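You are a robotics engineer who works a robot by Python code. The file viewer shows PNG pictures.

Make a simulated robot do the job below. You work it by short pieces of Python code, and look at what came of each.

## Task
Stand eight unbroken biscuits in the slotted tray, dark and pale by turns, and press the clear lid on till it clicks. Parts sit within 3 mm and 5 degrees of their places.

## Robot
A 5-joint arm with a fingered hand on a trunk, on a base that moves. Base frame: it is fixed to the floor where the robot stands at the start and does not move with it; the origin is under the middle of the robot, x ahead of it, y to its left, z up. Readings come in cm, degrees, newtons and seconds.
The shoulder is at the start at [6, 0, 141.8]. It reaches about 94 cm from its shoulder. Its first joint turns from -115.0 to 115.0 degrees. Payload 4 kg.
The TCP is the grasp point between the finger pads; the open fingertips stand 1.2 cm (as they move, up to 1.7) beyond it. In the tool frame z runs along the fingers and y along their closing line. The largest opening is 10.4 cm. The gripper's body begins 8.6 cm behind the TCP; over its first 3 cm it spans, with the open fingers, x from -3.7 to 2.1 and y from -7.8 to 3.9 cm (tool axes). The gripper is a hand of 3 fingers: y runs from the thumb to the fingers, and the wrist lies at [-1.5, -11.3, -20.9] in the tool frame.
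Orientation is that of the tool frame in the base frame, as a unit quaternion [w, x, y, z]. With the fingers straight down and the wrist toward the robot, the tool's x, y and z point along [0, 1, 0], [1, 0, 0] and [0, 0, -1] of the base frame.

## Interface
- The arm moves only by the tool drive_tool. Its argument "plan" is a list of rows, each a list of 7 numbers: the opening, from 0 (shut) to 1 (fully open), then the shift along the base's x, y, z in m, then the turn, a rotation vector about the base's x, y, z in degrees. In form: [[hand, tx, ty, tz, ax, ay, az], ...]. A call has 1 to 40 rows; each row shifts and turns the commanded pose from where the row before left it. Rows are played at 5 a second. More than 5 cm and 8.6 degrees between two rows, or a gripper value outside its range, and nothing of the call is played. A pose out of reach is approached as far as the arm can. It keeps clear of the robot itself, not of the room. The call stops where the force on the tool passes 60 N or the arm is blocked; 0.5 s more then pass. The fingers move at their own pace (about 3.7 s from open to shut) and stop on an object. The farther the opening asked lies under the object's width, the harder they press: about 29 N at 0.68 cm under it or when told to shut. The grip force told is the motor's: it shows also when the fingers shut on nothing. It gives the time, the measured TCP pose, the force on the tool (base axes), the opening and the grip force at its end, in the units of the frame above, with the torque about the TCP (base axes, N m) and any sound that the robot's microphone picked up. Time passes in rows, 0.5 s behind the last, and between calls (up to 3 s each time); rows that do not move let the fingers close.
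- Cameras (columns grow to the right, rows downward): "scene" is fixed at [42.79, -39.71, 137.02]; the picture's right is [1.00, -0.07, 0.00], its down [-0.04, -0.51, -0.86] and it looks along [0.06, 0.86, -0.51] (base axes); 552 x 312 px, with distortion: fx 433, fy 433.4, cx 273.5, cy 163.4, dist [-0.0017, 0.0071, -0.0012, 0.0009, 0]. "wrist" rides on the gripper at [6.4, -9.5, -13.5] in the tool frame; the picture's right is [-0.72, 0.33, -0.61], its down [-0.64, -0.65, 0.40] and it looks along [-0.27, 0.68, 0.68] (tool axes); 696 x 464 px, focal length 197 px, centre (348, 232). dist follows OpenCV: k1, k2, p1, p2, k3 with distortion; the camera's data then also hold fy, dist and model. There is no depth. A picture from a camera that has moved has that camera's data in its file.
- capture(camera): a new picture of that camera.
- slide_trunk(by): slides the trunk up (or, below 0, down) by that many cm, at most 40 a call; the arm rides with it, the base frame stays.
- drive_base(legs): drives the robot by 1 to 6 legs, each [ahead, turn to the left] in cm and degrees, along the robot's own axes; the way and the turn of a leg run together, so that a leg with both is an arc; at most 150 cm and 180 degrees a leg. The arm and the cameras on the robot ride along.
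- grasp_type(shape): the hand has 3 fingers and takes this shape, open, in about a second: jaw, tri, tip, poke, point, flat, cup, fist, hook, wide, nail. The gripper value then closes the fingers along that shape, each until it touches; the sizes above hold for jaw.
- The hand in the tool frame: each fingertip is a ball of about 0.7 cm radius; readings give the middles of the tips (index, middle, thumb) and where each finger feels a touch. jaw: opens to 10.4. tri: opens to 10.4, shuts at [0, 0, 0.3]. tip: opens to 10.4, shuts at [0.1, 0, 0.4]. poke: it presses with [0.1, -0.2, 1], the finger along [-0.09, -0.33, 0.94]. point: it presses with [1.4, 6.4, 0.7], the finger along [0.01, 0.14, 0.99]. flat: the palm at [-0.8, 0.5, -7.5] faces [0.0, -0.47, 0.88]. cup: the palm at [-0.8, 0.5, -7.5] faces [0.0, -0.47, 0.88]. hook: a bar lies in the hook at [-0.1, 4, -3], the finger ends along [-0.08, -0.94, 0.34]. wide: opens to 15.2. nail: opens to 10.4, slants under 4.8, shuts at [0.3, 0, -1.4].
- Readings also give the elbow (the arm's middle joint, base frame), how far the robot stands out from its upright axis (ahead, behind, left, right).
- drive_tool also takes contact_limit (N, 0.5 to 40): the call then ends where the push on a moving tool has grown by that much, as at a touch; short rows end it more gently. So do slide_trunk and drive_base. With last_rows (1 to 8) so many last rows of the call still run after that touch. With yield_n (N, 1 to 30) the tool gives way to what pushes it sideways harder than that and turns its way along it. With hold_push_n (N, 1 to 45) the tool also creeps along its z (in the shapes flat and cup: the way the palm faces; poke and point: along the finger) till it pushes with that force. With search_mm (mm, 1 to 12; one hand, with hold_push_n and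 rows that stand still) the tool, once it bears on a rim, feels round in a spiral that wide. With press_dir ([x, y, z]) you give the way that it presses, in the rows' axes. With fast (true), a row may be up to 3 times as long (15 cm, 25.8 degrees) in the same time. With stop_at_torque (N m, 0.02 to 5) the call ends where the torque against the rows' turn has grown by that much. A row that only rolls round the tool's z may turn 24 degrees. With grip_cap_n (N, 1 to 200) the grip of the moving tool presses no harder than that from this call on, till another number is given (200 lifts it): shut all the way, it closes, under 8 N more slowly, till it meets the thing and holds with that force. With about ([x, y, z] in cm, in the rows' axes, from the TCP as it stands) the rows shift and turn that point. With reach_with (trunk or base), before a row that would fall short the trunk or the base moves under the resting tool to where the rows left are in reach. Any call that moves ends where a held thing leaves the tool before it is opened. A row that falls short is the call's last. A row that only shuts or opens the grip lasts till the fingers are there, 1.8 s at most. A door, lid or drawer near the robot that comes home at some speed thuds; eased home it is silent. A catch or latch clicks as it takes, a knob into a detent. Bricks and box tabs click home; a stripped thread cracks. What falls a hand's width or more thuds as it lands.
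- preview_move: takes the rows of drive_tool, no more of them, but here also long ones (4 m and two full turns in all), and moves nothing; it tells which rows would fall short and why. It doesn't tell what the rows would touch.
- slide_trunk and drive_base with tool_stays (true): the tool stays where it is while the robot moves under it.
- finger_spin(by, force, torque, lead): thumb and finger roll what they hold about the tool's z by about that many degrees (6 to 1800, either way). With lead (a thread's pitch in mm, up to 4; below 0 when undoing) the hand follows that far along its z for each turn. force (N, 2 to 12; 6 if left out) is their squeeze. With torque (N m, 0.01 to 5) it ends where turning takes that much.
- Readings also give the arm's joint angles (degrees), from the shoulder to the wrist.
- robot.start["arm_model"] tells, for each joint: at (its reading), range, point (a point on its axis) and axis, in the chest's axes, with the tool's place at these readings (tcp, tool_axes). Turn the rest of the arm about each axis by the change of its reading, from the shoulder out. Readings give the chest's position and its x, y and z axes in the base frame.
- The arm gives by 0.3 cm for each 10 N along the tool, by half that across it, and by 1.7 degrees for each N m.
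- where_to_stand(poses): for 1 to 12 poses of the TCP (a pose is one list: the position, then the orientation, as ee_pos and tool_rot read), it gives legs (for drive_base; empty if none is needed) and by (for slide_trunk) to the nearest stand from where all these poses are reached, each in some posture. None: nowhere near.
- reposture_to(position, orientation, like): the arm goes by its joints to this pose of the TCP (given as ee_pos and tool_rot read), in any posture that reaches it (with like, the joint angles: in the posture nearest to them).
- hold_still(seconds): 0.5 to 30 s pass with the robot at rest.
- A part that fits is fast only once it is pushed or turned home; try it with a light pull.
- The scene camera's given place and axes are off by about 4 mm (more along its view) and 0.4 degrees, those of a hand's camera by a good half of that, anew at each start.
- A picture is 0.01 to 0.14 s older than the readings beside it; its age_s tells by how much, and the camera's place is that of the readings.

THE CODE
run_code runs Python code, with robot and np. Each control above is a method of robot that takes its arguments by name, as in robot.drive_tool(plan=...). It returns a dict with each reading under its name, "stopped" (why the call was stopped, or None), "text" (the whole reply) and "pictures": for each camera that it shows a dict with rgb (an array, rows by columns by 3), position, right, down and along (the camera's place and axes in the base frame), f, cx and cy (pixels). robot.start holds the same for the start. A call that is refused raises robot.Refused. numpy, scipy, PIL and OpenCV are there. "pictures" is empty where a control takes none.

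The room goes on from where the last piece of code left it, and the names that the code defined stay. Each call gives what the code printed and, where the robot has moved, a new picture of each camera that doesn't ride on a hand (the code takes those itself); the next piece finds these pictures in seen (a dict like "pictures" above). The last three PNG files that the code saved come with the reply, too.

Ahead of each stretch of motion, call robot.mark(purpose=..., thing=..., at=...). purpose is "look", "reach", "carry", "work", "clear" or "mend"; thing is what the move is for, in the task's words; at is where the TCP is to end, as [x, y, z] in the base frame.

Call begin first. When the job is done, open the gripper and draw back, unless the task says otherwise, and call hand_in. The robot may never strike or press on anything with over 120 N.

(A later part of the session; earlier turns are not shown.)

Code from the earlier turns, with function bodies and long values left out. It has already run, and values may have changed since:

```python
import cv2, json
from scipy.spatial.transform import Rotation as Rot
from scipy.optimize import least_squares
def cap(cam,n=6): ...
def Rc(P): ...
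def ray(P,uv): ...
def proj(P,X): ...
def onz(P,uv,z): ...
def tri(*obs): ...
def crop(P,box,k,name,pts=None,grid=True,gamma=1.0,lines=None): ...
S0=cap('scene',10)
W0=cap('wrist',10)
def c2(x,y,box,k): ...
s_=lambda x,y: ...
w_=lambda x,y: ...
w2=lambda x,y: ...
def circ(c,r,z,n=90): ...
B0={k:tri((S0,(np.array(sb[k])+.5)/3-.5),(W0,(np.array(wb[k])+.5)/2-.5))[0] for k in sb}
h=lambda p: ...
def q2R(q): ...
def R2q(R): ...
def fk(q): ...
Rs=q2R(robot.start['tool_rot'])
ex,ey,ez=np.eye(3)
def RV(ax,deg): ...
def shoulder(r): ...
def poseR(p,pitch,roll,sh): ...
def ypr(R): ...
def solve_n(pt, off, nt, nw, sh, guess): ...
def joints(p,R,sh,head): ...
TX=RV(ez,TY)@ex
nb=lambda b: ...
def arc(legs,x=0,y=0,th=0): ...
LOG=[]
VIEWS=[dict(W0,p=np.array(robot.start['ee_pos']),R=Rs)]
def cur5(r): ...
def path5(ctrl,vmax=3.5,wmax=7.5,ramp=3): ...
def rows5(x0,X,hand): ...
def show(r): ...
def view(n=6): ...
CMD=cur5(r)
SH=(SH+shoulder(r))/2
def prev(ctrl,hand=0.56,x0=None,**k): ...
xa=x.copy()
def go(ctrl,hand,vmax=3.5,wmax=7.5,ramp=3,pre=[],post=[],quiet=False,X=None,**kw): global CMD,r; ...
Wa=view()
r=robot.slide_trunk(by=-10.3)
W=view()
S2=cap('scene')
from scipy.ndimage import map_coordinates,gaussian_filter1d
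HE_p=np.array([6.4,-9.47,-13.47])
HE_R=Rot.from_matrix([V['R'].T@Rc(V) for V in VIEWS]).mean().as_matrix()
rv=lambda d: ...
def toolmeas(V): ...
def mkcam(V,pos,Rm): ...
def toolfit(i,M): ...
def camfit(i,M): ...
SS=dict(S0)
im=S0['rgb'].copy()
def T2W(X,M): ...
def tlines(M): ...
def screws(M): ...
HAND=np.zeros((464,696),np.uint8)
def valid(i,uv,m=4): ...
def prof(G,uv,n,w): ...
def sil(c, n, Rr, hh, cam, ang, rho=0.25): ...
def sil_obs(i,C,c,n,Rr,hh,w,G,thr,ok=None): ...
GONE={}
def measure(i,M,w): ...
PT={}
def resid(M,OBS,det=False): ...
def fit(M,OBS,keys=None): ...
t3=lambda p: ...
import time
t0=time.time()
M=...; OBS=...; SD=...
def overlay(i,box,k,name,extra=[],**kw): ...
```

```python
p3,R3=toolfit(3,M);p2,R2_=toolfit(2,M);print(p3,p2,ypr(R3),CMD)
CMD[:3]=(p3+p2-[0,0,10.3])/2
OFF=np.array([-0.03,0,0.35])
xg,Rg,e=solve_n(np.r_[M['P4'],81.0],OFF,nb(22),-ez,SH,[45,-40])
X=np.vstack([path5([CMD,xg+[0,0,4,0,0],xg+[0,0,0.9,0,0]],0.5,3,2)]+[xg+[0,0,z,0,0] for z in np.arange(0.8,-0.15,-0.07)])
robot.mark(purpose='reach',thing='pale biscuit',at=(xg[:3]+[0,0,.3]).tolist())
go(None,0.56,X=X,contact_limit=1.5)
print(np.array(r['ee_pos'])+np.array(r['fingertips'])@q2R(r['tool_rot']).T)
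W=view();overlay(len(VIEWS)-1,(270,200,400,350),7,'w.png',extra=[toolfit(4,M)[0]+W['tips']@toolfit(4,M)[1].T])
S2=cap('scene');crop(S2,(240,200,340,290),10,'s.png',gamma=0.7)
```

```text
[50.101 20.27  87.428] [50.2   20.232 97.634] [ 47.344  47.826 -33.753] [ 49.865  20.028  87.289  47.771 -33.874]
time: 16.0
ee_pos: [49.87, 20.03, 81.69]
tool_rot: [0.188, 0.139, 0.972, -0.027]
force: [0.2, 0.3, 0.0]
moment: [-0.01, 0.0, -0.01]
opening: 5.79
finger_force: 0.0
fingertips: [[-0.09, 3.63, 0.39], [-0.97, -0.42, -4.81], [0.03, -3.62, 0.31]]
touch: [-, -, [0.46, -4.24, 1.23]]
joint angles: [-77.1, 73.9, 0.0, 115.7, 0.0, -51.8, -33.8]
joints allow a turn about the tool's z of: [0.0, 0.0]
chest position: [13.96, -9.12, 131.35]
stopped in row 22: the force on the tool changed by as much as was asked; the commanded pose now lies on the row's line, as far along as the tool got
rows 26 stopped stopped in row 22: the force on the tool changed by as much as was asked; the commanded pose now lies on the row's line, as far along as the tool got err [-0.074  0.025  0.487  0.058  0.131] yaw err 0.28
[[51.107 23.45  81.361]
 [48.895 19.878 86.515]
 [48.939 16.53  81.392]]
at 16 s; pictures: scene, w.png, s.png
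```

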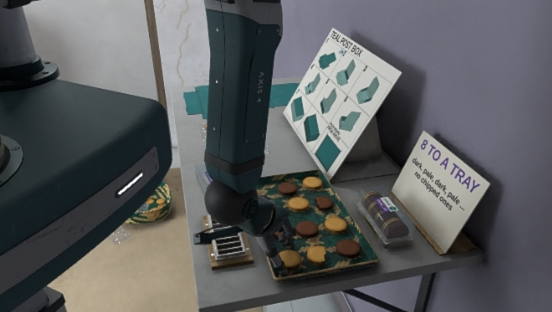

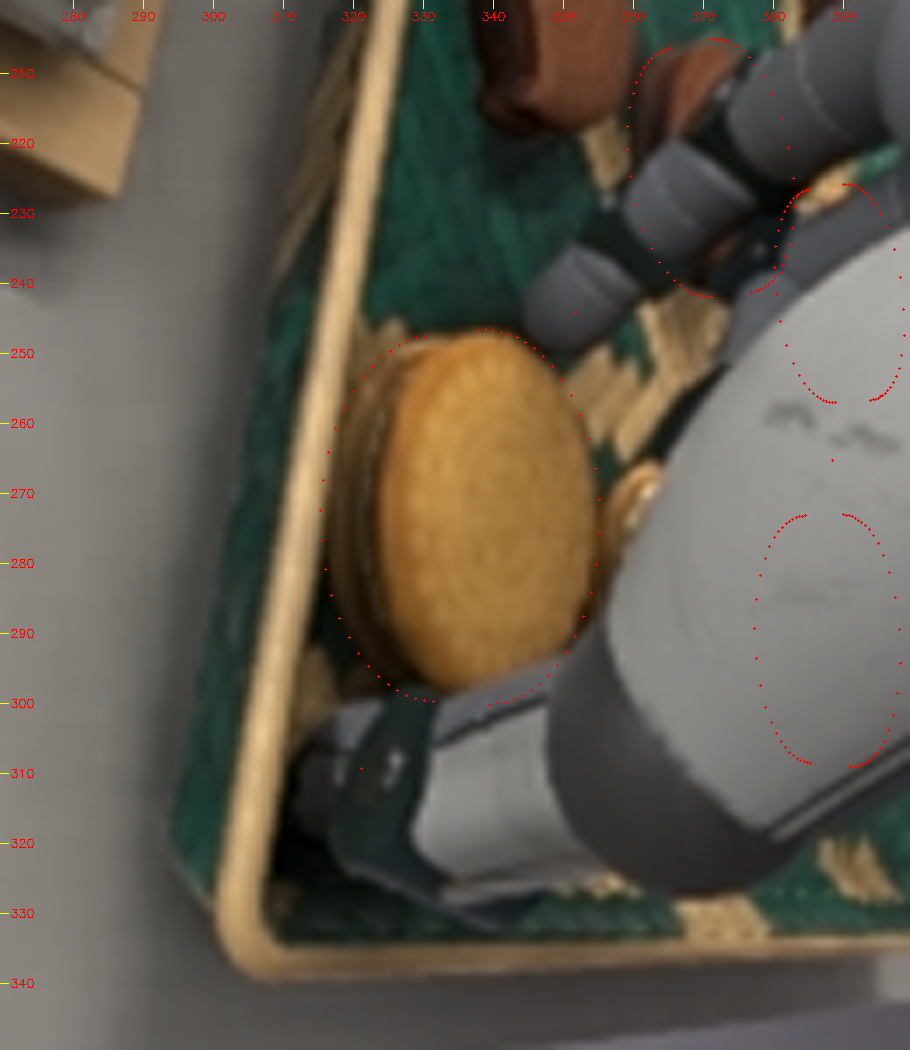

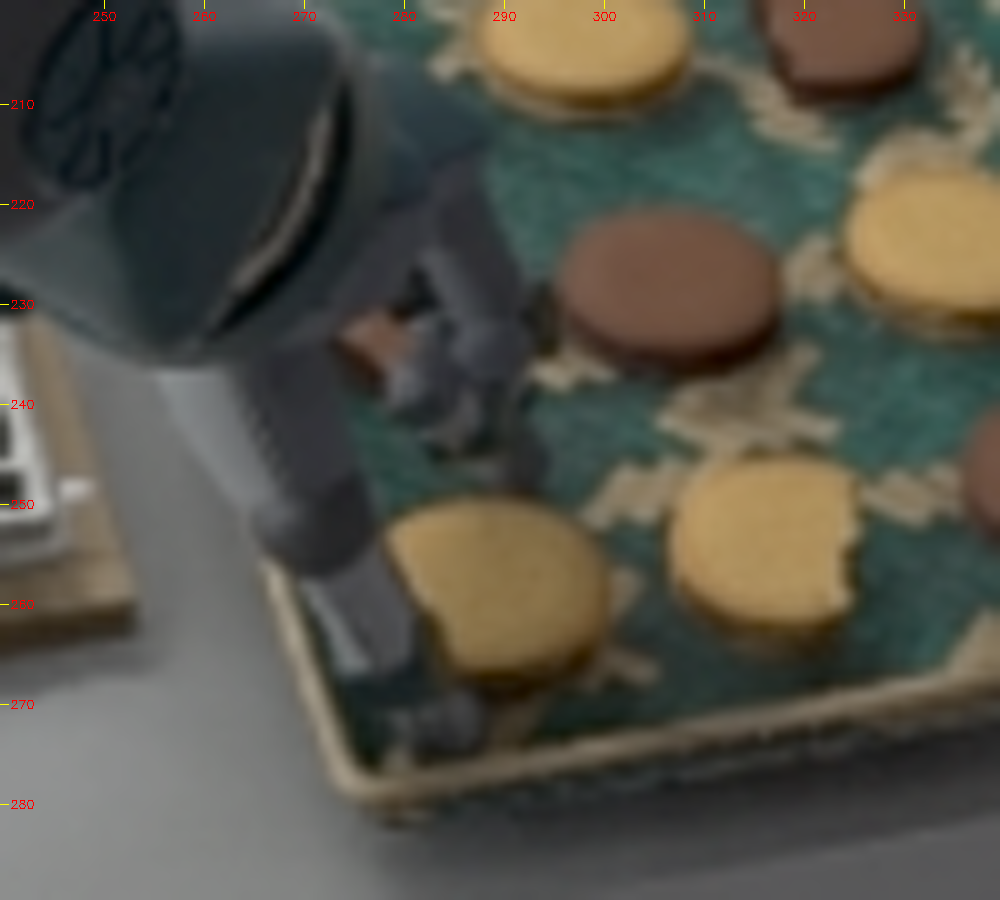

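```python
M['eb']=np.array([0.5,0.3]);M['v4']=np.zeros(6);TOUCH={4:np.array([0.46,-4.24,1.23])}
def resid(M,OBS,det=False):
    out=[M['he'][:3]/.25,M['he'][3:]/.25,M['sc'][:3]/.5,M['sc'][3:]/.4];L=tlines(M);SC=screws(M);D={}
    for i,O in OBS.items():
        C=camfit(i,M)
        if i!='S':d=M['v%d'%i];out+=[d[:3]/.055,d[3:]/.07]
        if i in TOUCH:
            p,R=toolfit(i,M);out.append([((p+R@TOUCH[i])[2]-M['bd'][0]+M['bd'][2])/.05])
        for ty,k,o in O+PT.get(i,[]):
            if ty=='L':
                ua,ub=proj(C,L[k]);n=np.array([ub[1]-ua[1],ua[0]-ub[0]]);e=(o-ua)@n/np.linalg.norm(n);sg=.3 if k[0]=='d' else .6
            elif ty=='B':
                X,m=sil(np.r_[M[k],M['bd'][0]],ez,*M['bd'][1:],C['position'],o[:,0]);e=((o[:,1:3]-proj(C,X))*o[:,3:]).sum(1)-M['eb'][int(i=='S')];sg=.8
            elif ty=='S': e=o-proj(C,SC[k]);sg=.3
            elif ty=='P': e=o-proj(C,M[k]);sg=.5
            out.append(e/sg);D.setdefault((i,ty),[]).append(e)
    if det:return {k:(len(np.concatenate(v)),round(float(np.sqrt(np.mean(np.concatenate(v)**2))),2)) for k,v in D.items()}
    return np.concatenate(out)
for w in (2,1.5):
    OBS[4]=measure(4,M,w);M,SD=fit(M,OBS)
print(resid(M,OBS,True))
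for k in M:print(k,M[k],SD[k])
p,R=toolfit(4,M);print(p,'biscuit in tool',R.T@(np.r_[M['P4'],M['bd'][0]]-p),RV(ey,22).T@(R.T@(np.r_[M['P4'],M['bd'][0]]-p)-OFF))
overlay(4,(100,0,420,350),3,'w.png')
```

```text
{('S', 'L'): (66, 0.13), ('S', 'B'): (219, 0.34), ('S', 'S'): (8, 0.11), ('S', 'P'): (6, 0.07), (0, 'L'): (60, 0.16), (0, 'B'): (188, 0.32), (0, 'S'): (2, 0.06), (0, 'P'): (4, 0.47), (1, 'L'): (53, 0.12), (1, 'B'): (225, 0.33), (1, 'S'): (2, 0.12), (1, 'P'): (4, 0.13), (2, 'L'): (72, 0.07), (2, 'B'): (216, 0.29), (2, 'S'): (6, 0.12), (2, 'P'): (4, 0.07), (3, 'L'): (72, 0.09), (3, 'B'): (152, 0.28), (3, 'S'): (4, 0.11), (3, 'P'): (4, 0.14), (4, 'L'): (72, 0.09), (4, 'B'): (90, 0.26)}
he [-0.104  0.165  0.089  0.307  0.146 -0.051] [0.077 0.066 0.09  0.076 0.065 0.146]
sc [-0.064  0.145  0.09  -0.16  -0.172 -0.167] [0.259 0.23  0.262 0.125 0.12  0.172]
tray [38.498 27.565 82.096  9.904] [0.091 0.079 0.077 0.153]
td [ 1.596 -0.205  6.387  2.343] [0.006 0.021 0.027 0.02 ]
bd [80.959  2.298  0.602] [0.069 0.019 0.019]
scr [ 3.332  4.639 -1.154] [0.02  0.021 0.027]
P1 [58.408 45.279] [0.155 0.146]
D1 [52.325 43.414] [0.135 0.137]
P2 [54.076 37.122] [0.129 0.119]
D2 [47.798 34.834] [0.111 0.107]
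D3 [54.789 28.516] [0.12  0.101]
P3 [60.791 29.362] [0.139 0.113]
D4 [61.808 22.236] [0.135 0.105]
P4 [50.194 19.969] [0.103 0.084]
v0 [-0.037 -0.011  0.031  0.007 -0.006  0.005] [0.062 0.053 0.053 0.06  0.062 0.055]
v1 [ 0.023  0.022  0.002 -0.002  0.019  0.031] [0.043 0.043 0.04  0.053 0.054 0.051]
v2 [ 0.1    0.036 -0.023  0.008  0.007 -0.043] [0.048 0.042 0.043 0.059 0.061 0.052]
v3 [-0.03  -0.017 -0.019  0.001 -0.005  0.019] [0.04  0.037 0.037 0.057 0.055 0.048]
sgA [ 77.354  48.997 106.353] [0.244 0.248 0.112]
sgB [85.517 20.999 95.479] [0.244 0.18  0.107]
sgC [ 70.191  90.378 106.357] [0.32  0.621 0.148]
eb [ 0.106 -0.091] [0.138 0.116]
v4 [-0.012 -0.028  0.01  -0.017 -0.015 -0.013] [0.04  0.039 0.044 0.062 0.058 0.052]
[49.878 20.002 81.66 ] biscuit in tool [-0.029  0.057  0.767] [-0.156  0.057  0.387]
at 16 s; pictures: w.png
```

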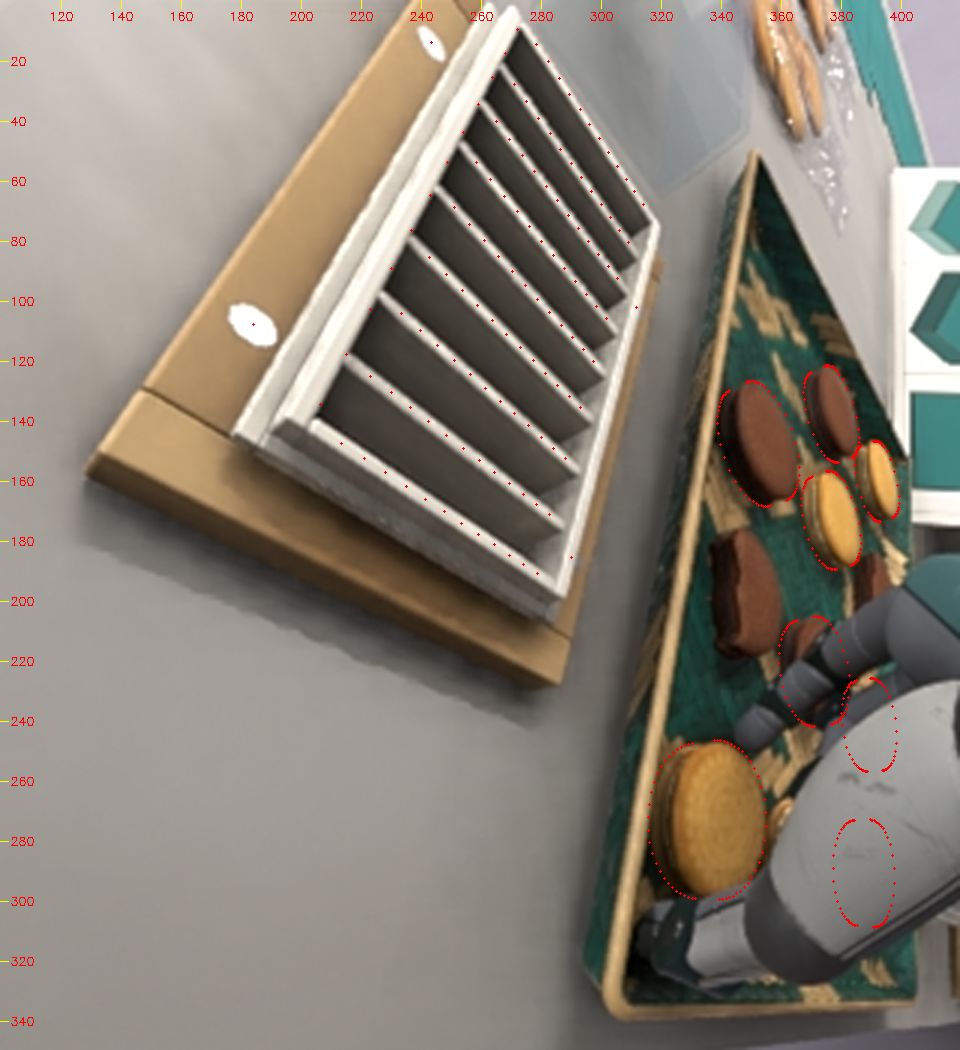

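```python
CMD[:3]=p
robot.mark(purpose='reach',thing='pale biscuit',at=CMD[:3].tolist())
Z=lambda hd,n=1:[[hd,0,0,0,0,0,0]]*n
r=robot.drive_tool(plan=Z(0.0,2),grip_cap_n=4);show(r)
W=view();overlay(len(VIEWS)-1,(270,200,400,350),7,'w.png',extra=[toolfit(5,M)[0]+W['tips']@toolfit(5,M)[1].T])
```

```text
time: 17.7
ee_pos: [49.87, 20.04, 81.69]
tool_rot: [0.188, 0.139, 0.972, -0.027]
force: [-0.5, 0.2, -0.2]
mean force: [-0.13, -0.15, 0.85]
moment: [-0.01, -0.05, -0.02]
opening: 4.25
finger_force: 4.2
fingertips: [[0.01, 2.66, 0.39], [-0.84, -0.37, -5.31], [0.0, -3.05, 0.28]]
touch: [[0.09, 2.2, 0.48], -, [-0.11, -2.57, 0.42]]
joint angles: [-77.1, 73.9, 0.0, 115.7, 0.0, -51.8, -33.8]
joints allow a turn about the tool's z of: [0.0, 0.0]
chest position: [13.97, -9.12, 131.35]
at 18 s; pictures: scene, w.png
```

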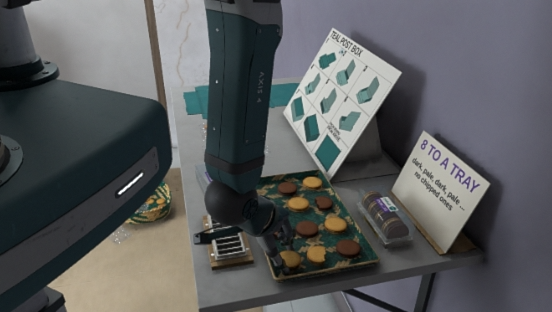

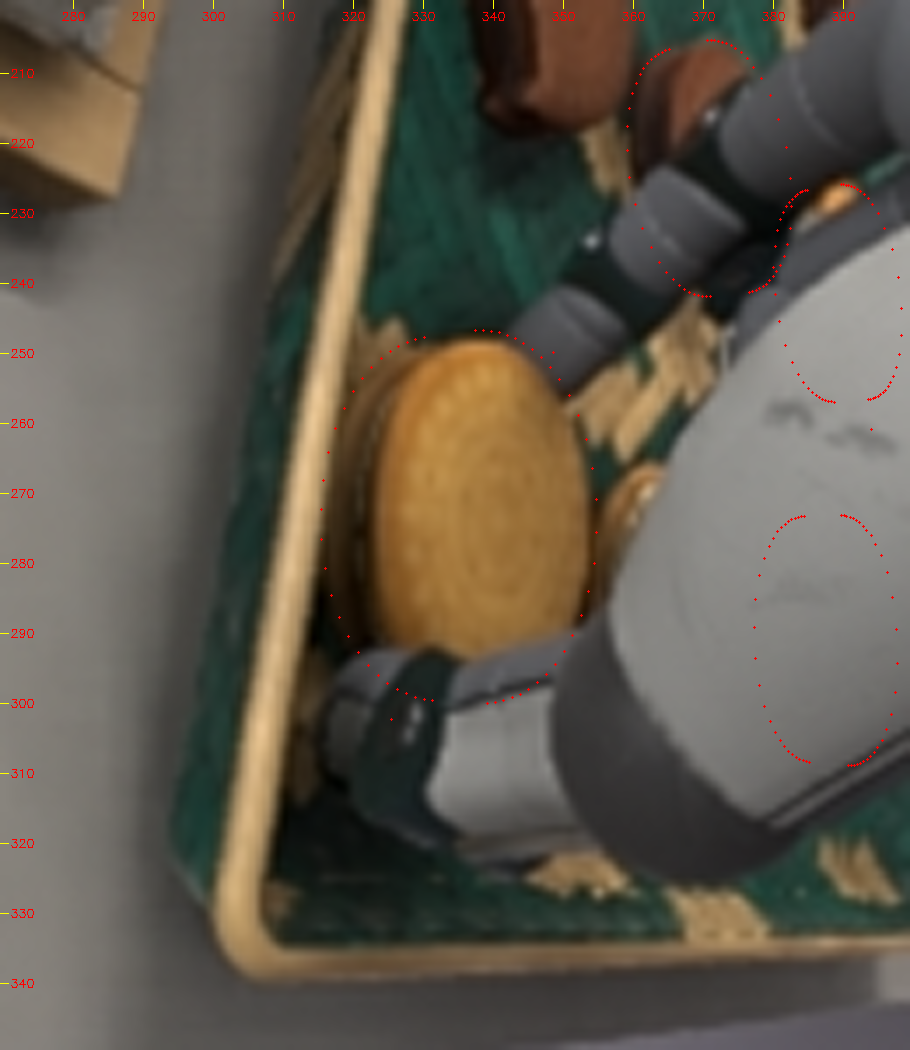

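```python
def slot(i,dz=0): return T2W([0,(3.5-i)*M['td'][0],dz],M)
robot.mark(purpose='carry',thing='pale biscuit',at=slot(0,1.2).tolist())
go([CMD+[0,0,3,0,0]],0.0,vmax=0.8,ramp=2)
W=view()
def handcam(V): return mkcam(V,HE_p+M['he'][:3],rv(M['he'][3:])@HE_R)
C=handcam(W);c0=np.array([-0.03,-0.18,0.77])
crop(C,(290,220,390,330),9,'w.png',pts=proj(C,sil(c0,nb(22),*M['bd'][1:],C['position'],np.linspace(0,6.28,60))[0]))
```

```text
time: 19.1
ee_pos: [50.06, 20.09, 84.65]
tool_rot: [0.189, 0.141, 0.971, -0.028]
force: [-0.9, -0.5, 0.7]
moment: [0.03, 0.05, -0.03]
opening: 4.25
finger_force: 3.9
fingertips: [[0.01, 2.66, 0.39], [-0.93, -0.36, -5.5], [0.0, -3.05, 0.28]]
touch: [[0.15, 2.04, 0.46], -, [-0.03, -2.51, 0.33]]
joint angles: [-77.0, 68.8, 0.0, 119.7, 0.0, -50.6, -33.8]
joints allow a turn about the tool's z of: [0.0, 0.0]
chest position: [13.96, -9.13, 131.35]
rows 5 stopped None err [ 0.182  0.088 -0.01  -0.02  -0.223] yaw err -0.19
at 19 s; pictures: scene, w.png
```

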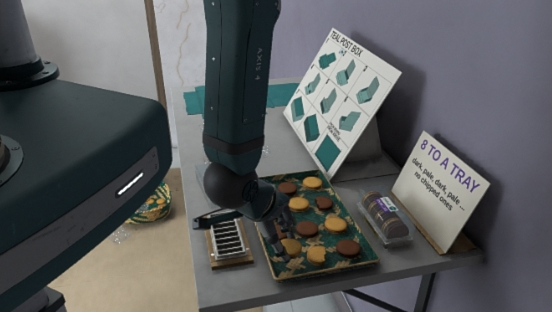

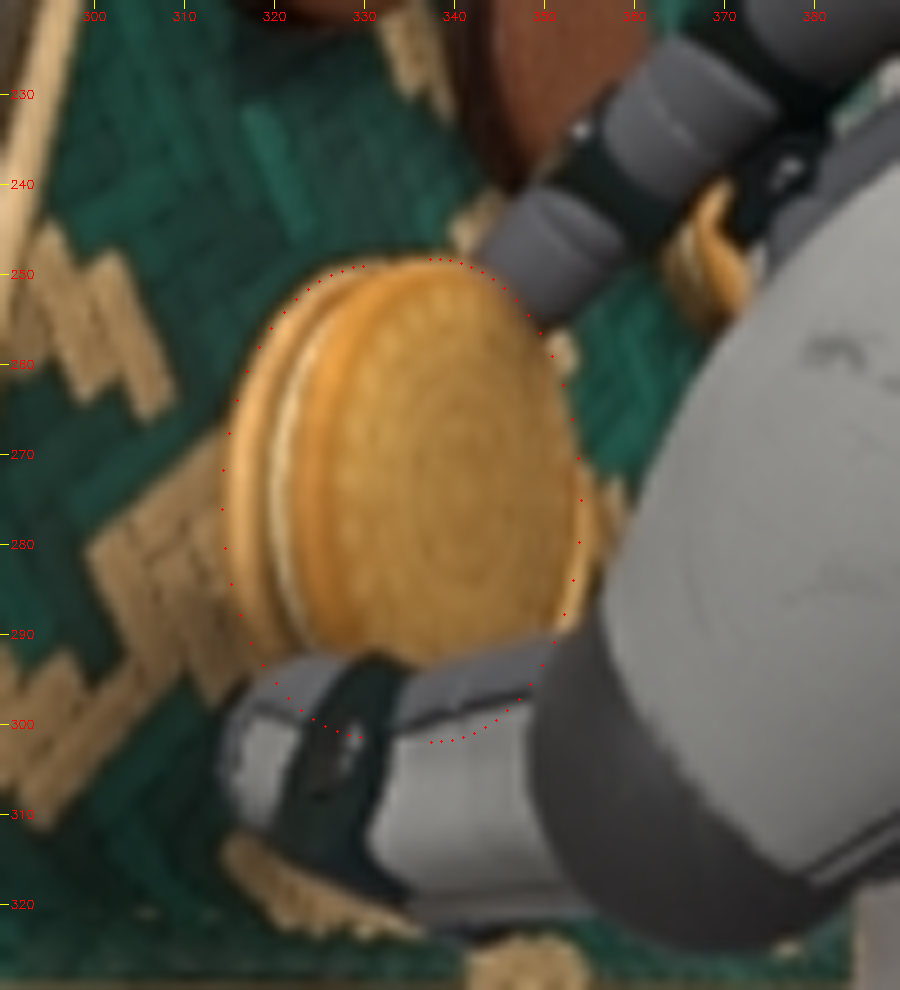

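```python
def tax(): R=RV(ez,M['tray'][3]);return R[:,0],R[:,1]
xs,R,e=solve_n(slot(0,3.0),c0,nb(22),tax()[1],SH,[25,70]);print(xs,e)
mid=(CMD+xs)/2
go([np.r_[CMD[:2],90,CMD[3:]*.85+xs[3:]*.15],np.r_[xs[:2],90,xs[3:]*.97+CMD[3:]*.03],xs],0.0,vmax=2.5)
W=view();i=len(VIEWS)-1;C=handcam(W)
crop(C,(270,220,390,350),8,'w.png',pts=proj(C,sil(c0,nb(22),*M['bd'][1:],C['position'],np.linspace(0,6.28,60))[0]))
overlay(i,(0,0,696,464),2,'w0.png',extra=[M['sgA'],M['sgB'],M['sgC']])
S3=cap('scene');crop(S3,(170,160,280,280),8,'s.png',gamma=0.7)
```

```text
[37.872 32.413 85.389 21.682 82.104] 2.8666687398834407e-14
time: 23.0
ee_pos: [37.89, 32.44, 85.4]
tool_rot: [-0.461, 0.558, 0.611, 0.321]
force: [-0.5, -0.4, -0.3]
moment: [-0.01, -0.02, -0.02]
opening: 4.24
finger_force: 3.6
fingertips: [[0.01, 2.66, 0.39], [-0.93, -0.36, -5.5], [0.0, -3.05, 0.28]]
touch: [[0.11, 2.1, 0.35], -, [0.07, -2.39, 0.27]]
joint angles: [-92.7, 89.9, 0.0, 109.3, 0.0, -87.7, 82.3]
joints allow a turn about the tool's z of: [0.0, 0.0]
chest position: [13.98, -9.12, 131.36]
rows 18 stopped None err [ 0.018  0.027  0.011 -0.074  0.2  ] yaw err 0.09
at 23 s; pictures: scene, w.png, w0.png, s.png
```

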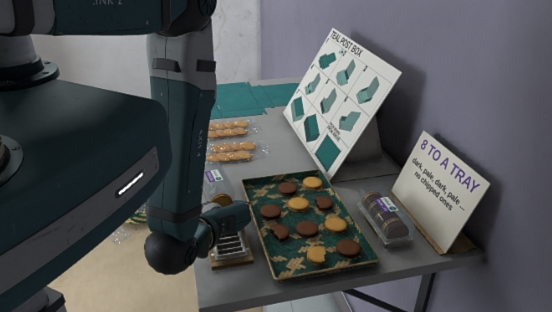

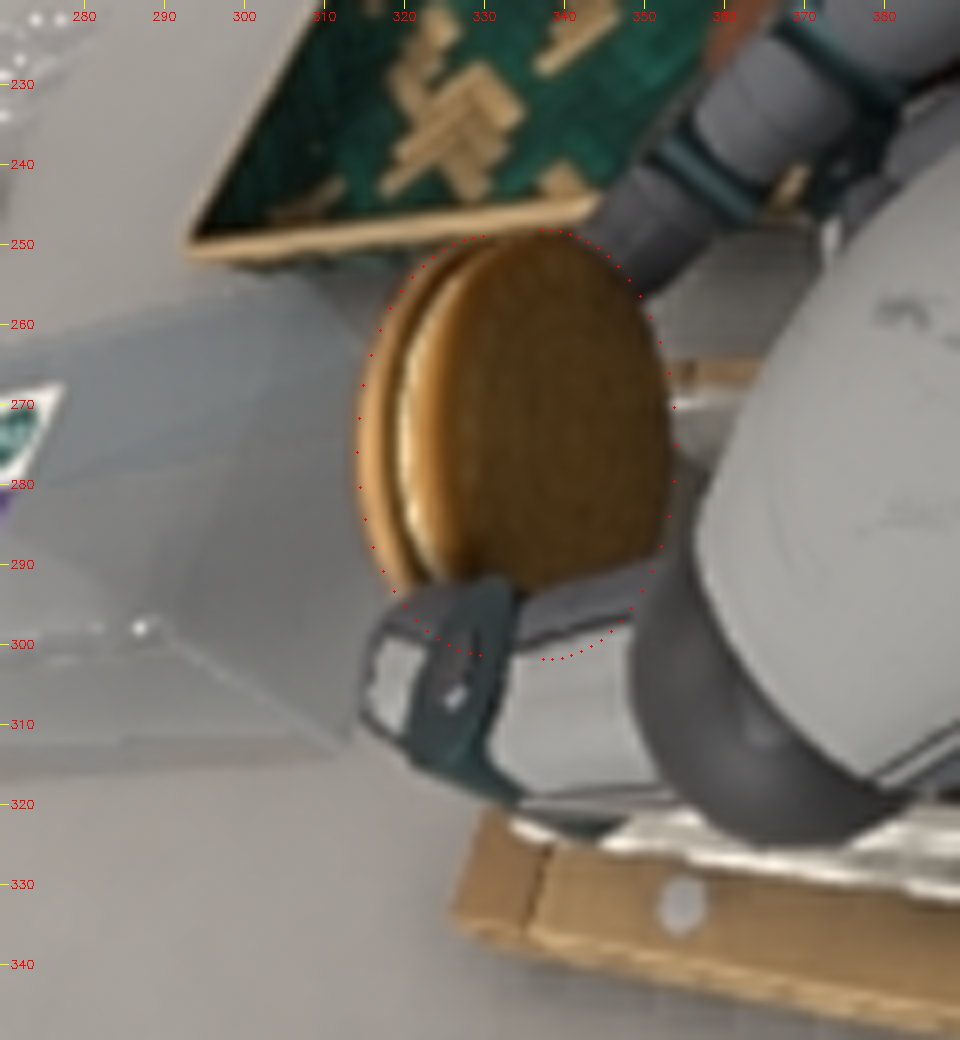

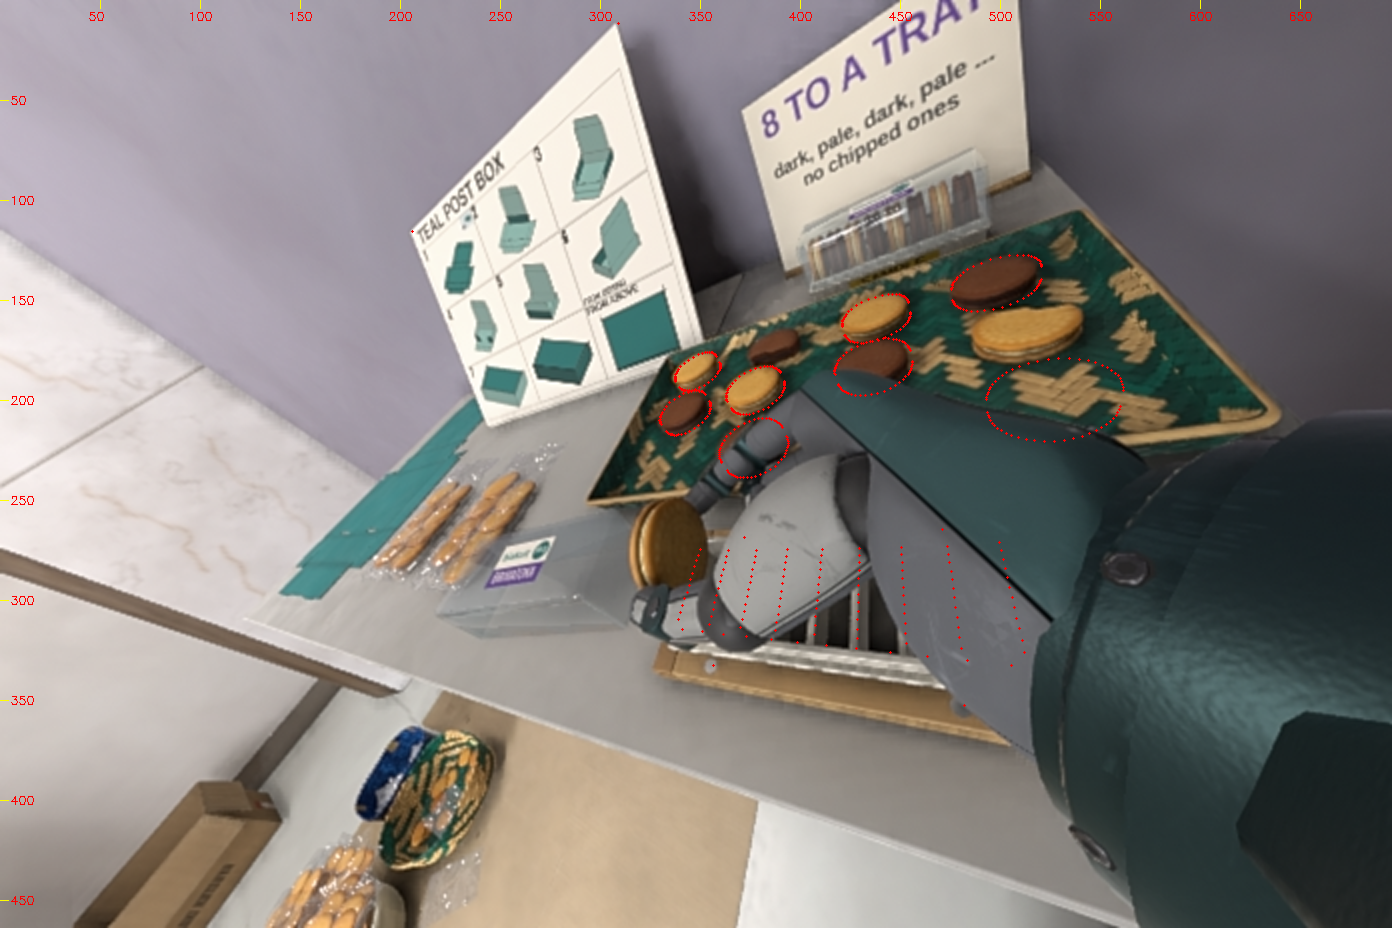

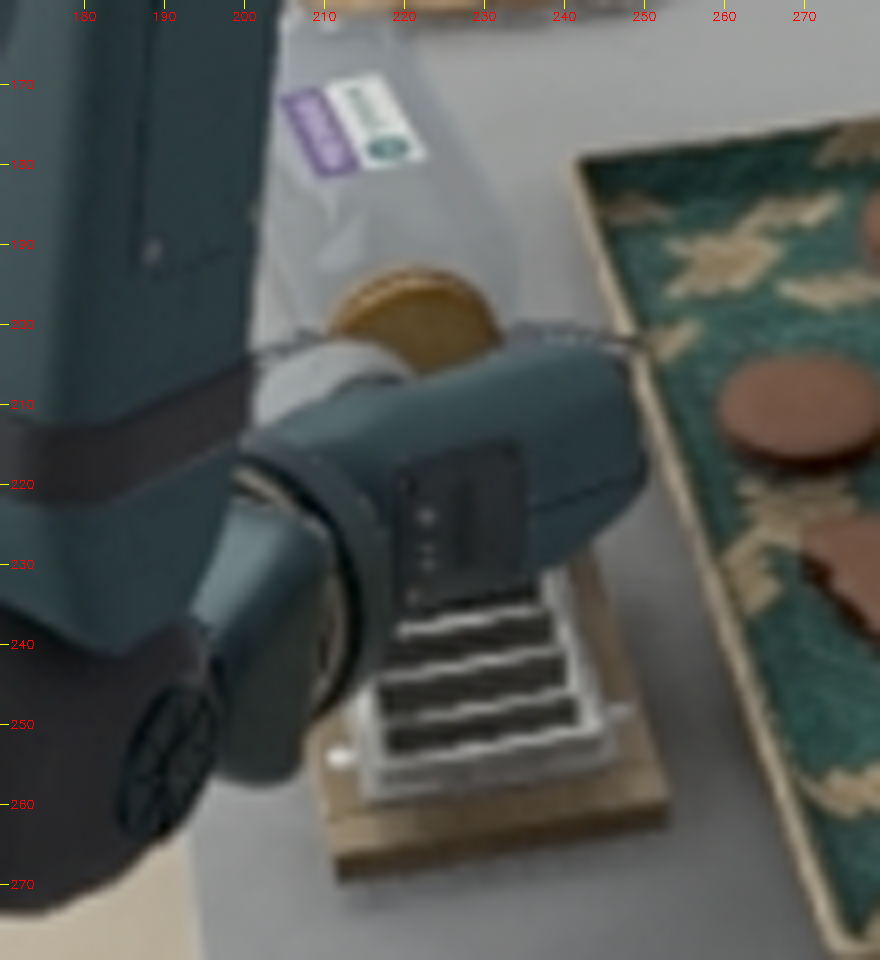

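```python
HAND=np.zeros((464,696),np.uint8);cv2.fillPoly(HAND,[np.array([(696,200),(575,226),(555,212),(470,193),(415,181),(372,205),(342,236),(335,250),(353,262),(343,287),(312,291),(310,320),(340,328),(385,328),(405,308),(436,289),(452,322),(475,348),(515,380),(522,464),(696,464)])],1)
def find_screw(i,k,M):
    C=camfit(i,M);X=screws(M)[k]
    if (X-C['position'])@C['along']<2:return None
    u=proj(C,X);ring=proj(C,circ(X,0.42,X[2],24))
    if not all(valid(i,q,3) for q in ring):return None
    rgb=C['rgb'].astype(float);G=(rgb[...,2]+5)/(rgb[...,0]+5)
    inn=proj(C,circ(X,0.26,X[2],24))-u;out=proj(C,circ(X,0.40,X[2],24))-u;best=(-1,None)
    for dx in np.arange(-4,4.01,.15):
        dy=np.arange(-4,4.01,.15);f=lambda Q:map_coordinates(G,[(u[1]+dy[:,None]+Q[:-1,1]),np.broadcast_to(u[0]+dx+Q[:-1,0],(len(dy),23))],order=1).mean(1)
        s=f(inn)-f(out);j=s.argmax()
        if s[j]>best[0]:best=(s[j],u+[dx,dy[j]])
    return best[1] if best[0]>0.1 else None
print(find_screw(7,1,M),c2(682,905,(270,220),8),find_screw(3,0,M),PT[3][0])
GONE['P4']=5;M['v7']=np.zeros(6);M['v6']=np.zeros(6)
for i in (4,6,7):PT[i]=[('S',k,q) for k in(0,1) for q in [find_screw(i,k,M)] if q is not None]
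PT[7]+=[('P','sgA',h((617,25))),('P','sgC',h((411,232)))]
for w in (3,1.5):
    for i in (6,7):OBS[i]=measure(i,M,w)
    M,SD=fit(M,OBS)
print(resid(M,OBS,True))
for k in M:print(k,M[k],SD[k])
p,R=toolfit(4,M);c=R.T@(np.r_[M['P4'],M['bd'][0]]-p);n=R.T@-ez;print(c,n);c[1]=-0.15
p,R=toolfit(7,M);RT=RV(ez,M['tray'][3]);print('off',RT.T@(p+R@c-slot(0)),RT.T@R@n,'tips',(p+VIEWS[7]['tips']@R.T-slot(0))@RT)
overlay(7,(300,230,520,380),6,'w.png')
```

```text
None [354.812 332.688] [140.411 150.278] ('S', 0, array([140.6, 150.4]))
{('S', 'L'): (66, 0.13), ('S', 'B'): (219, 0.34), ('S', 'S'): (8, 0.12), ('S', 'P'): (6, 0.07), (0, 'L'): (60, 0.16), (0, 'B'): (188, 0.33), (0, 'S'): (2, 0.09), (0, 'P'): (4, 0.34), (1, 'L'): (53, 0.11), (1, 'B'): (225, 0.33), (1, 'S'): (2, 0.18), (1, 'P'): (4, 0.26), (2, 'L'): (72, 0.07), (2, 'B'): (216, 0.29), (2, 'S'): (6, 0.11), (2, 'P'): (4, 0.1), (3, 'L'): (72, 0.09), (3, 'B'): (152, 0.29), (3, 'S'): (4, 0.12), (3, 'P'): (4, 0.38), (4, 'L'): (72, 0.09), (4, 'B'): (90, 0.24), (4, 'S'): (4, 0.04), (6, 'L'): (72, 0.08), (6, 'B'): (120, 0.3), (6, 'S'): (4, 0.07), (7, 'L'): (10, 0.26), (7, 'B'): (136, 0.33), (7, 'P'): (4, 0.39)}
he [-0.13   0.18   0.027  0.286  0.162 -0.097] [0.056 0.058 0.054 0.051 0.056 0.09 ]
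sc [-0.014  0.024  0.258 -0.157 -0.175 -0.138] [0.239 0.188 0.233 0.121 0.111 0.131]
tray [38.505 27.618 82.119  9.938] [0.064 0.058 0.069 0.097]
td [ 1.6   -0.199  6.398  2.348] [0.005 0.021 0.023 0.018]
bd [80.972  2.29   0.598] [0.067 0.016 0.016]
scr [ 3.34   4.649 -1.16 ] [0.019 0.016 0.024]
P1 [58.458 45.416] [0.104 0.101]
D1 [52.362 43.55 ] [0.089 0.096]
P2 [54.12  37.227] [0.09  0.078]
D2 [47.827 34.93 ] [0.076 0.074]
D3 [54.843 28.598] [0.09  0.063]
P3 [60.873 29.45 ] [0.106 0.068]
D4 [61.888 22.317] [0.107 0.06 ]
P4 [50.236 20.022] [0.083 0.052]
v0 [-0.046  0.014  0.037  0.018  0.009  0.012] [0.057 0.049 0.048 0.059 0.058 0.046]
v1 [ 0.03   0.013  0.005 -0.006  0.024  0.016] [0.041 0.039 0.039 0.052 0.054 0.047]
v2 [ 0.111  0.041 -0.006  0.012 -0.01  -0.04 ] [0.044 0.036 0.038 0.058 0.06  0.049]
v3 [-0.018 -0.01  -0.021 -0.009 -0.007  0.016] [0.036 0.032 0.034 0.056 0.054 0.046]
sgA [ 77.53   49.233 106.378] [0.2   0.174 0.085]
sgB [85.668 21.085 95.529] [0.213 0.123 0.097]
sgC [ 70.283  90.724 106.422] [0.25  0.492 0.108]
eb [ 0.197 -0.018] [0.122 0.106]
v4 [-0.002 -0.025  0.001 -0.036 -0.023 -0.014] [0.036 0.034 0.039 0.063 0.057 0.048]
v7 [ 0.028  0.005 -0.052 -0.003  0.011 -0.011] [0.052 0.048 0.067 0.06  0.065 0.062]
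v6 [-0.086 -0.038  0.028  0.025  0.011  0.041] [0.037 0.032 0.037 0.064 0.055 0.052]
[-0.052  0.116  0.753] [0.373 0.001 0.928]
off [ 0.05  -0.145  2.928] [-0.001  1.     0.002] tips [[ 2.863 -0.453  2.774]
 [ 0.037 -6.277  4.447]
 [-2.8   -0.57   3.505]]
at 23 s; pictures: w.png
```

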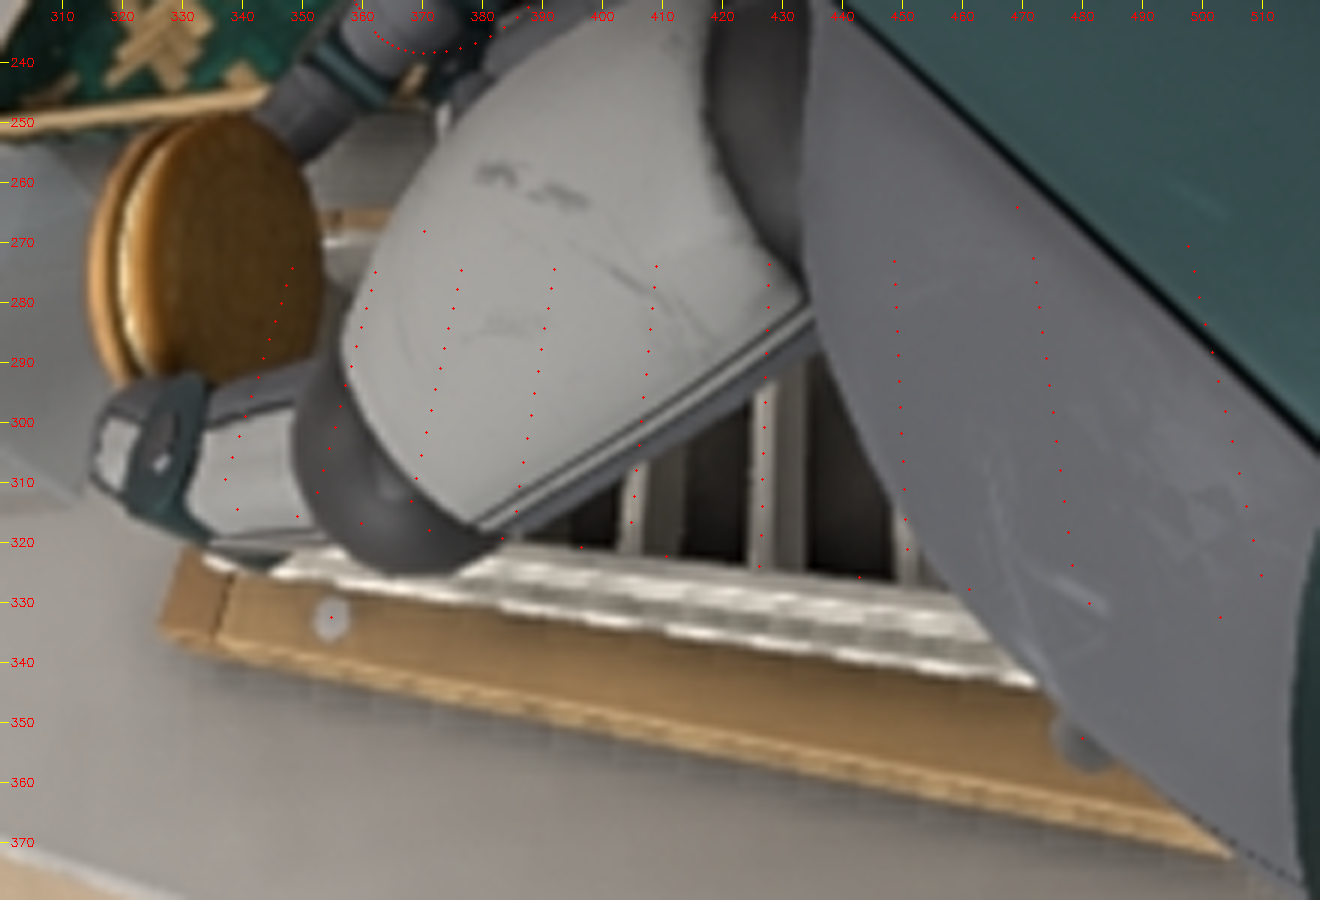

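```python
def insert(i,iv,c,n,zend=0.95,lim=2.0):
    global CMD
    p,R=toolfit(iv,M);CMD=np.r_[p,ypr(R)[1:]]
    z0=(p+R@c-slot(i))[2]
    zs=np.r_[z0-0.15,np.linspace(z0-0.35,zend+0.1,max(2,int(np.ceil((z0-zend)/0.25)))),zend]
    X=np.array([solve_n(slot(i,z),c,n,tax()[1],SH,CMD[3:])[0] for z in zs])
    return go(None,0.0,X=X,contact_limit=lim)
c=c+0.015*n
insert(0,7,c,n)
W=view();iv=len(VIEWS)-1
def locate(iv):
    global M
    M['v%d'%iv]=np.zeros(6)
    for w in (3,1.5):
        OBS[iv]=measure(iv,M,w);M,sd=fit(M,{iv:OBS[iv]},['v%d'%iv])
    print(resid(M,{iv:OBS[iv]},True),M['v%d'%iv],sd['v%d'%iv]);return toolfit(iv,M)
p,R=locate(iv);print('off',RT.T@(p+R@c-slot(0)),RT.T@R@n)
bsil=lambda iv,cw,nw:sil(cw,nw,*M['bd'][1:],camfit(iv,M)['position'],np.linspace(0,6.28,60))[0]
overlay(iv,(290,230,450,350),7,'w.png',extra=[bsil(iv,p+R@c,R@n)])
```

```text
time: 25.5
ee_pos: [37.89, 32.63, 83.64]
tool_rot: [-0.46, 0.554, 0.615, 0.321]
force: [0.1, 0.1, 0.3]
moment: [-0.02, -0.01, 0.02]
opening: 4.21
finger_force: 4.2
fingertips: [[0.01, 2.66, 0.39], [-0.93, -0.36, -5.5], [0.15, -3.03, 0.3]]
touch: [[0.11, 2.11, 0.48], -, [0.08, -2.42, 0.3]]
joint angles: [-92.8, 93.0, 0.0, 105.4, 0.0, -87.0, 81.9]
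joints allow a turn about the tool's z of: [0.0, 0.0]
chest position: [13.97, -9.11, 131.35]
rows 10 stopped None err [ 0.046  0.149  0.262 -0.128 -0.197] yaw err 0.37
{(8, 'L'): (3, 0.38), (8, 'B'): (161, 0.31)} [ 0.062 -0.06  -0.107 -0.039  0.024  0.05 ] [0.026 0.034 0.036 0.066 0.068 0.068]
off [0.102 0.062 1.025] [-0.008  1.    -0.   ]
at 26 s; pictures: scene, w.png
```

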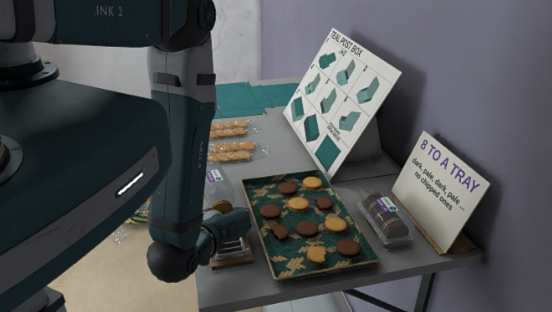

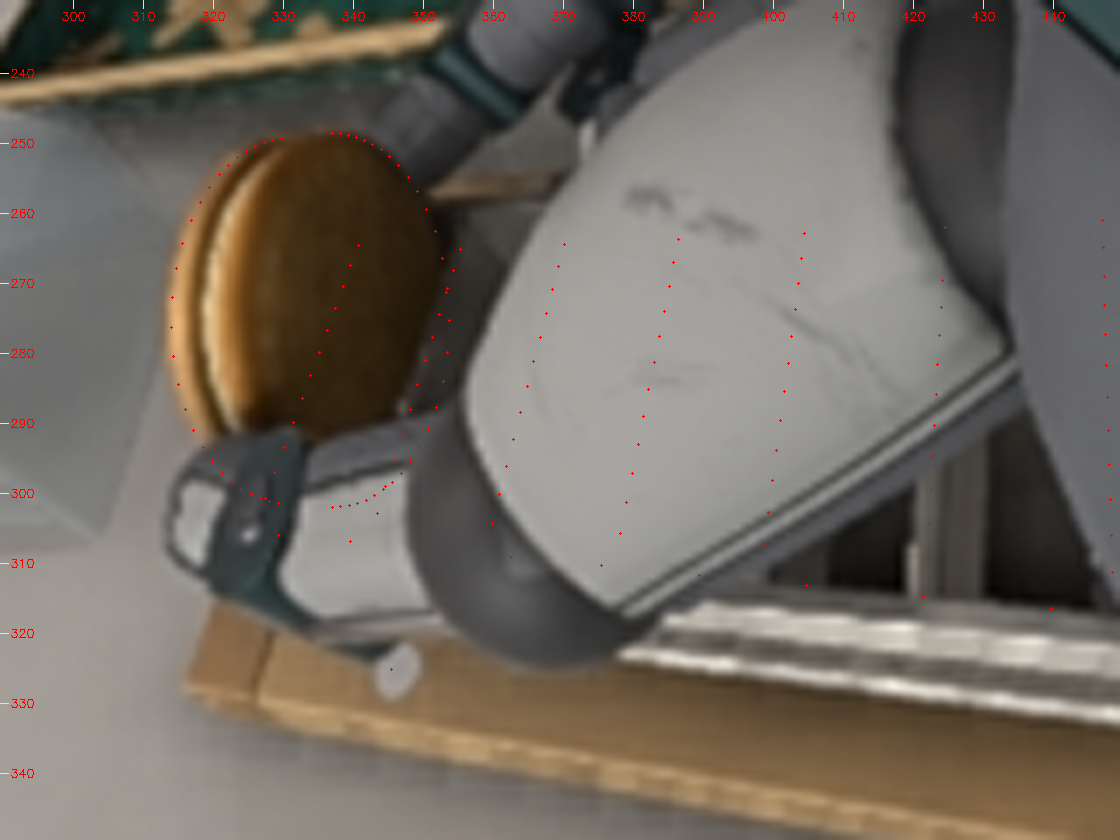

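```python
HO=0.56
def pickpose(k,b,dz=0,hoff=-0.15,yoff=-0.1):
    cb=OFF+RV(ey,b)@np.array([hoff,yoff,0.38])
    return solve_n(np.r_[M[k],M['bd'][0]+dz],cb,nb(b),-ez,SH,[45,-40])[0]
def V5(v): return np.r_[v,0,0]
def release(name):
    global r
    robot.mark(purpose='clear',thing=name,at=CMD[:3].tolist())
    r=robot.drive_tool(plan=Z(HO,1));show(r)
def to_pick(k,b,name,hand=HO,dz=0.55,**kw):
    xg=pickpose(k,b,dz,**kw);ty=tax()[1]
    a=CMD+V5(-0.8*ty+3*ez);b_=CMD+V5(-1.5*ty+7.5*ez);d=xg+V5(8*ez);e=xg+V5(2.5*ez)
    d[3:]=xg[3:]*.9+CMD[3:]*.1
    robot.mark(purpose='reach',thing=name,at=(xg[:3]-dz*ez).tolist())
    return go([a,b_,d,e,xg],lambda N:np.where(np.arange(N)<7,HO,hand),vmax=2.2,ramp=4)
release('pale biscuit')
W=view();crop(W,(290,230,450,350),6,'w0.png',gamma=.7)
assert r['opening']>5.5
to_pick('D3',22,'dark biscuit')
W=view();iv=len(VIEWS)-1;W['dmin']=3;p,R=locate(iv);print(p-CMD[:3],RV(ey,22).T@(R.T@(np.r_[M['D3'],M['bd'][0]]-p)-OFF))
overlay(iv,(0,0,450,380),3,'w.png')
```

```text
time: 26.8
ee_pos: [37.89, 32.58, 83.62]
tool_rot: [-0.46, 0.554, 0.615, 0.321]
force: [0.6, -0.1, 0.3]
mean force: [-0.06, 0.11, -0.1]
moment: [0.02, -0.01, -0.01]
opening: 5.84
finger_force: 0.0
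fingertips: [[0.05, 3.66, 0.36], [-0.9, -0.41, -4.84], [0.01, -3.75, 0.34]]
joint angles: [-92.8, 93.0, 0.0, 105.4, 0.0, -87.1, 81.8]
joints allow a turn about the tool's z of: [0.0, 0.0]
chest position: [13.97, -9.11, 131.35]
time: 31.9
ee_pos: [54.58, 28.85, 82.19]
tool_rot: [0.19, 0.114, 0.975, -0.024]
force: [0.2, -0.6, 0.1]
moment: [-0.02, 0.0, -0.02]
opening: 5.84
finger_force: 0.0
fingertips: [[0.05, 3.66, 0.36], [-1.0, -0.43, -4.66], [0.01, -3.75, 0.34]]
joint angles: [-79.7, 74.0, 0.0, 100.0, 0.0, -36.2, -34.1]
joints allow a turn about the tool's z of: [0.0, 0.0]
chest position: [13.97, -9.11, 131.36]
rows 23 stopped None err [ 0.014  0.082 -0.025  0.144 -0.236] yaw err 0.19
{(10, 'L'): (19, 0.16), (10, 'B'): (153, 0.41)} [-0.025 -0.118  0.023  0.162  0.137  0.282] [0.019 0.011 0.015 0.072 0.065 0.044]
[-0.017 -0.026  0.056] [-0.162 -0.073  0.986]
at 32 s; pictures: scene, w0.png, w.png
```

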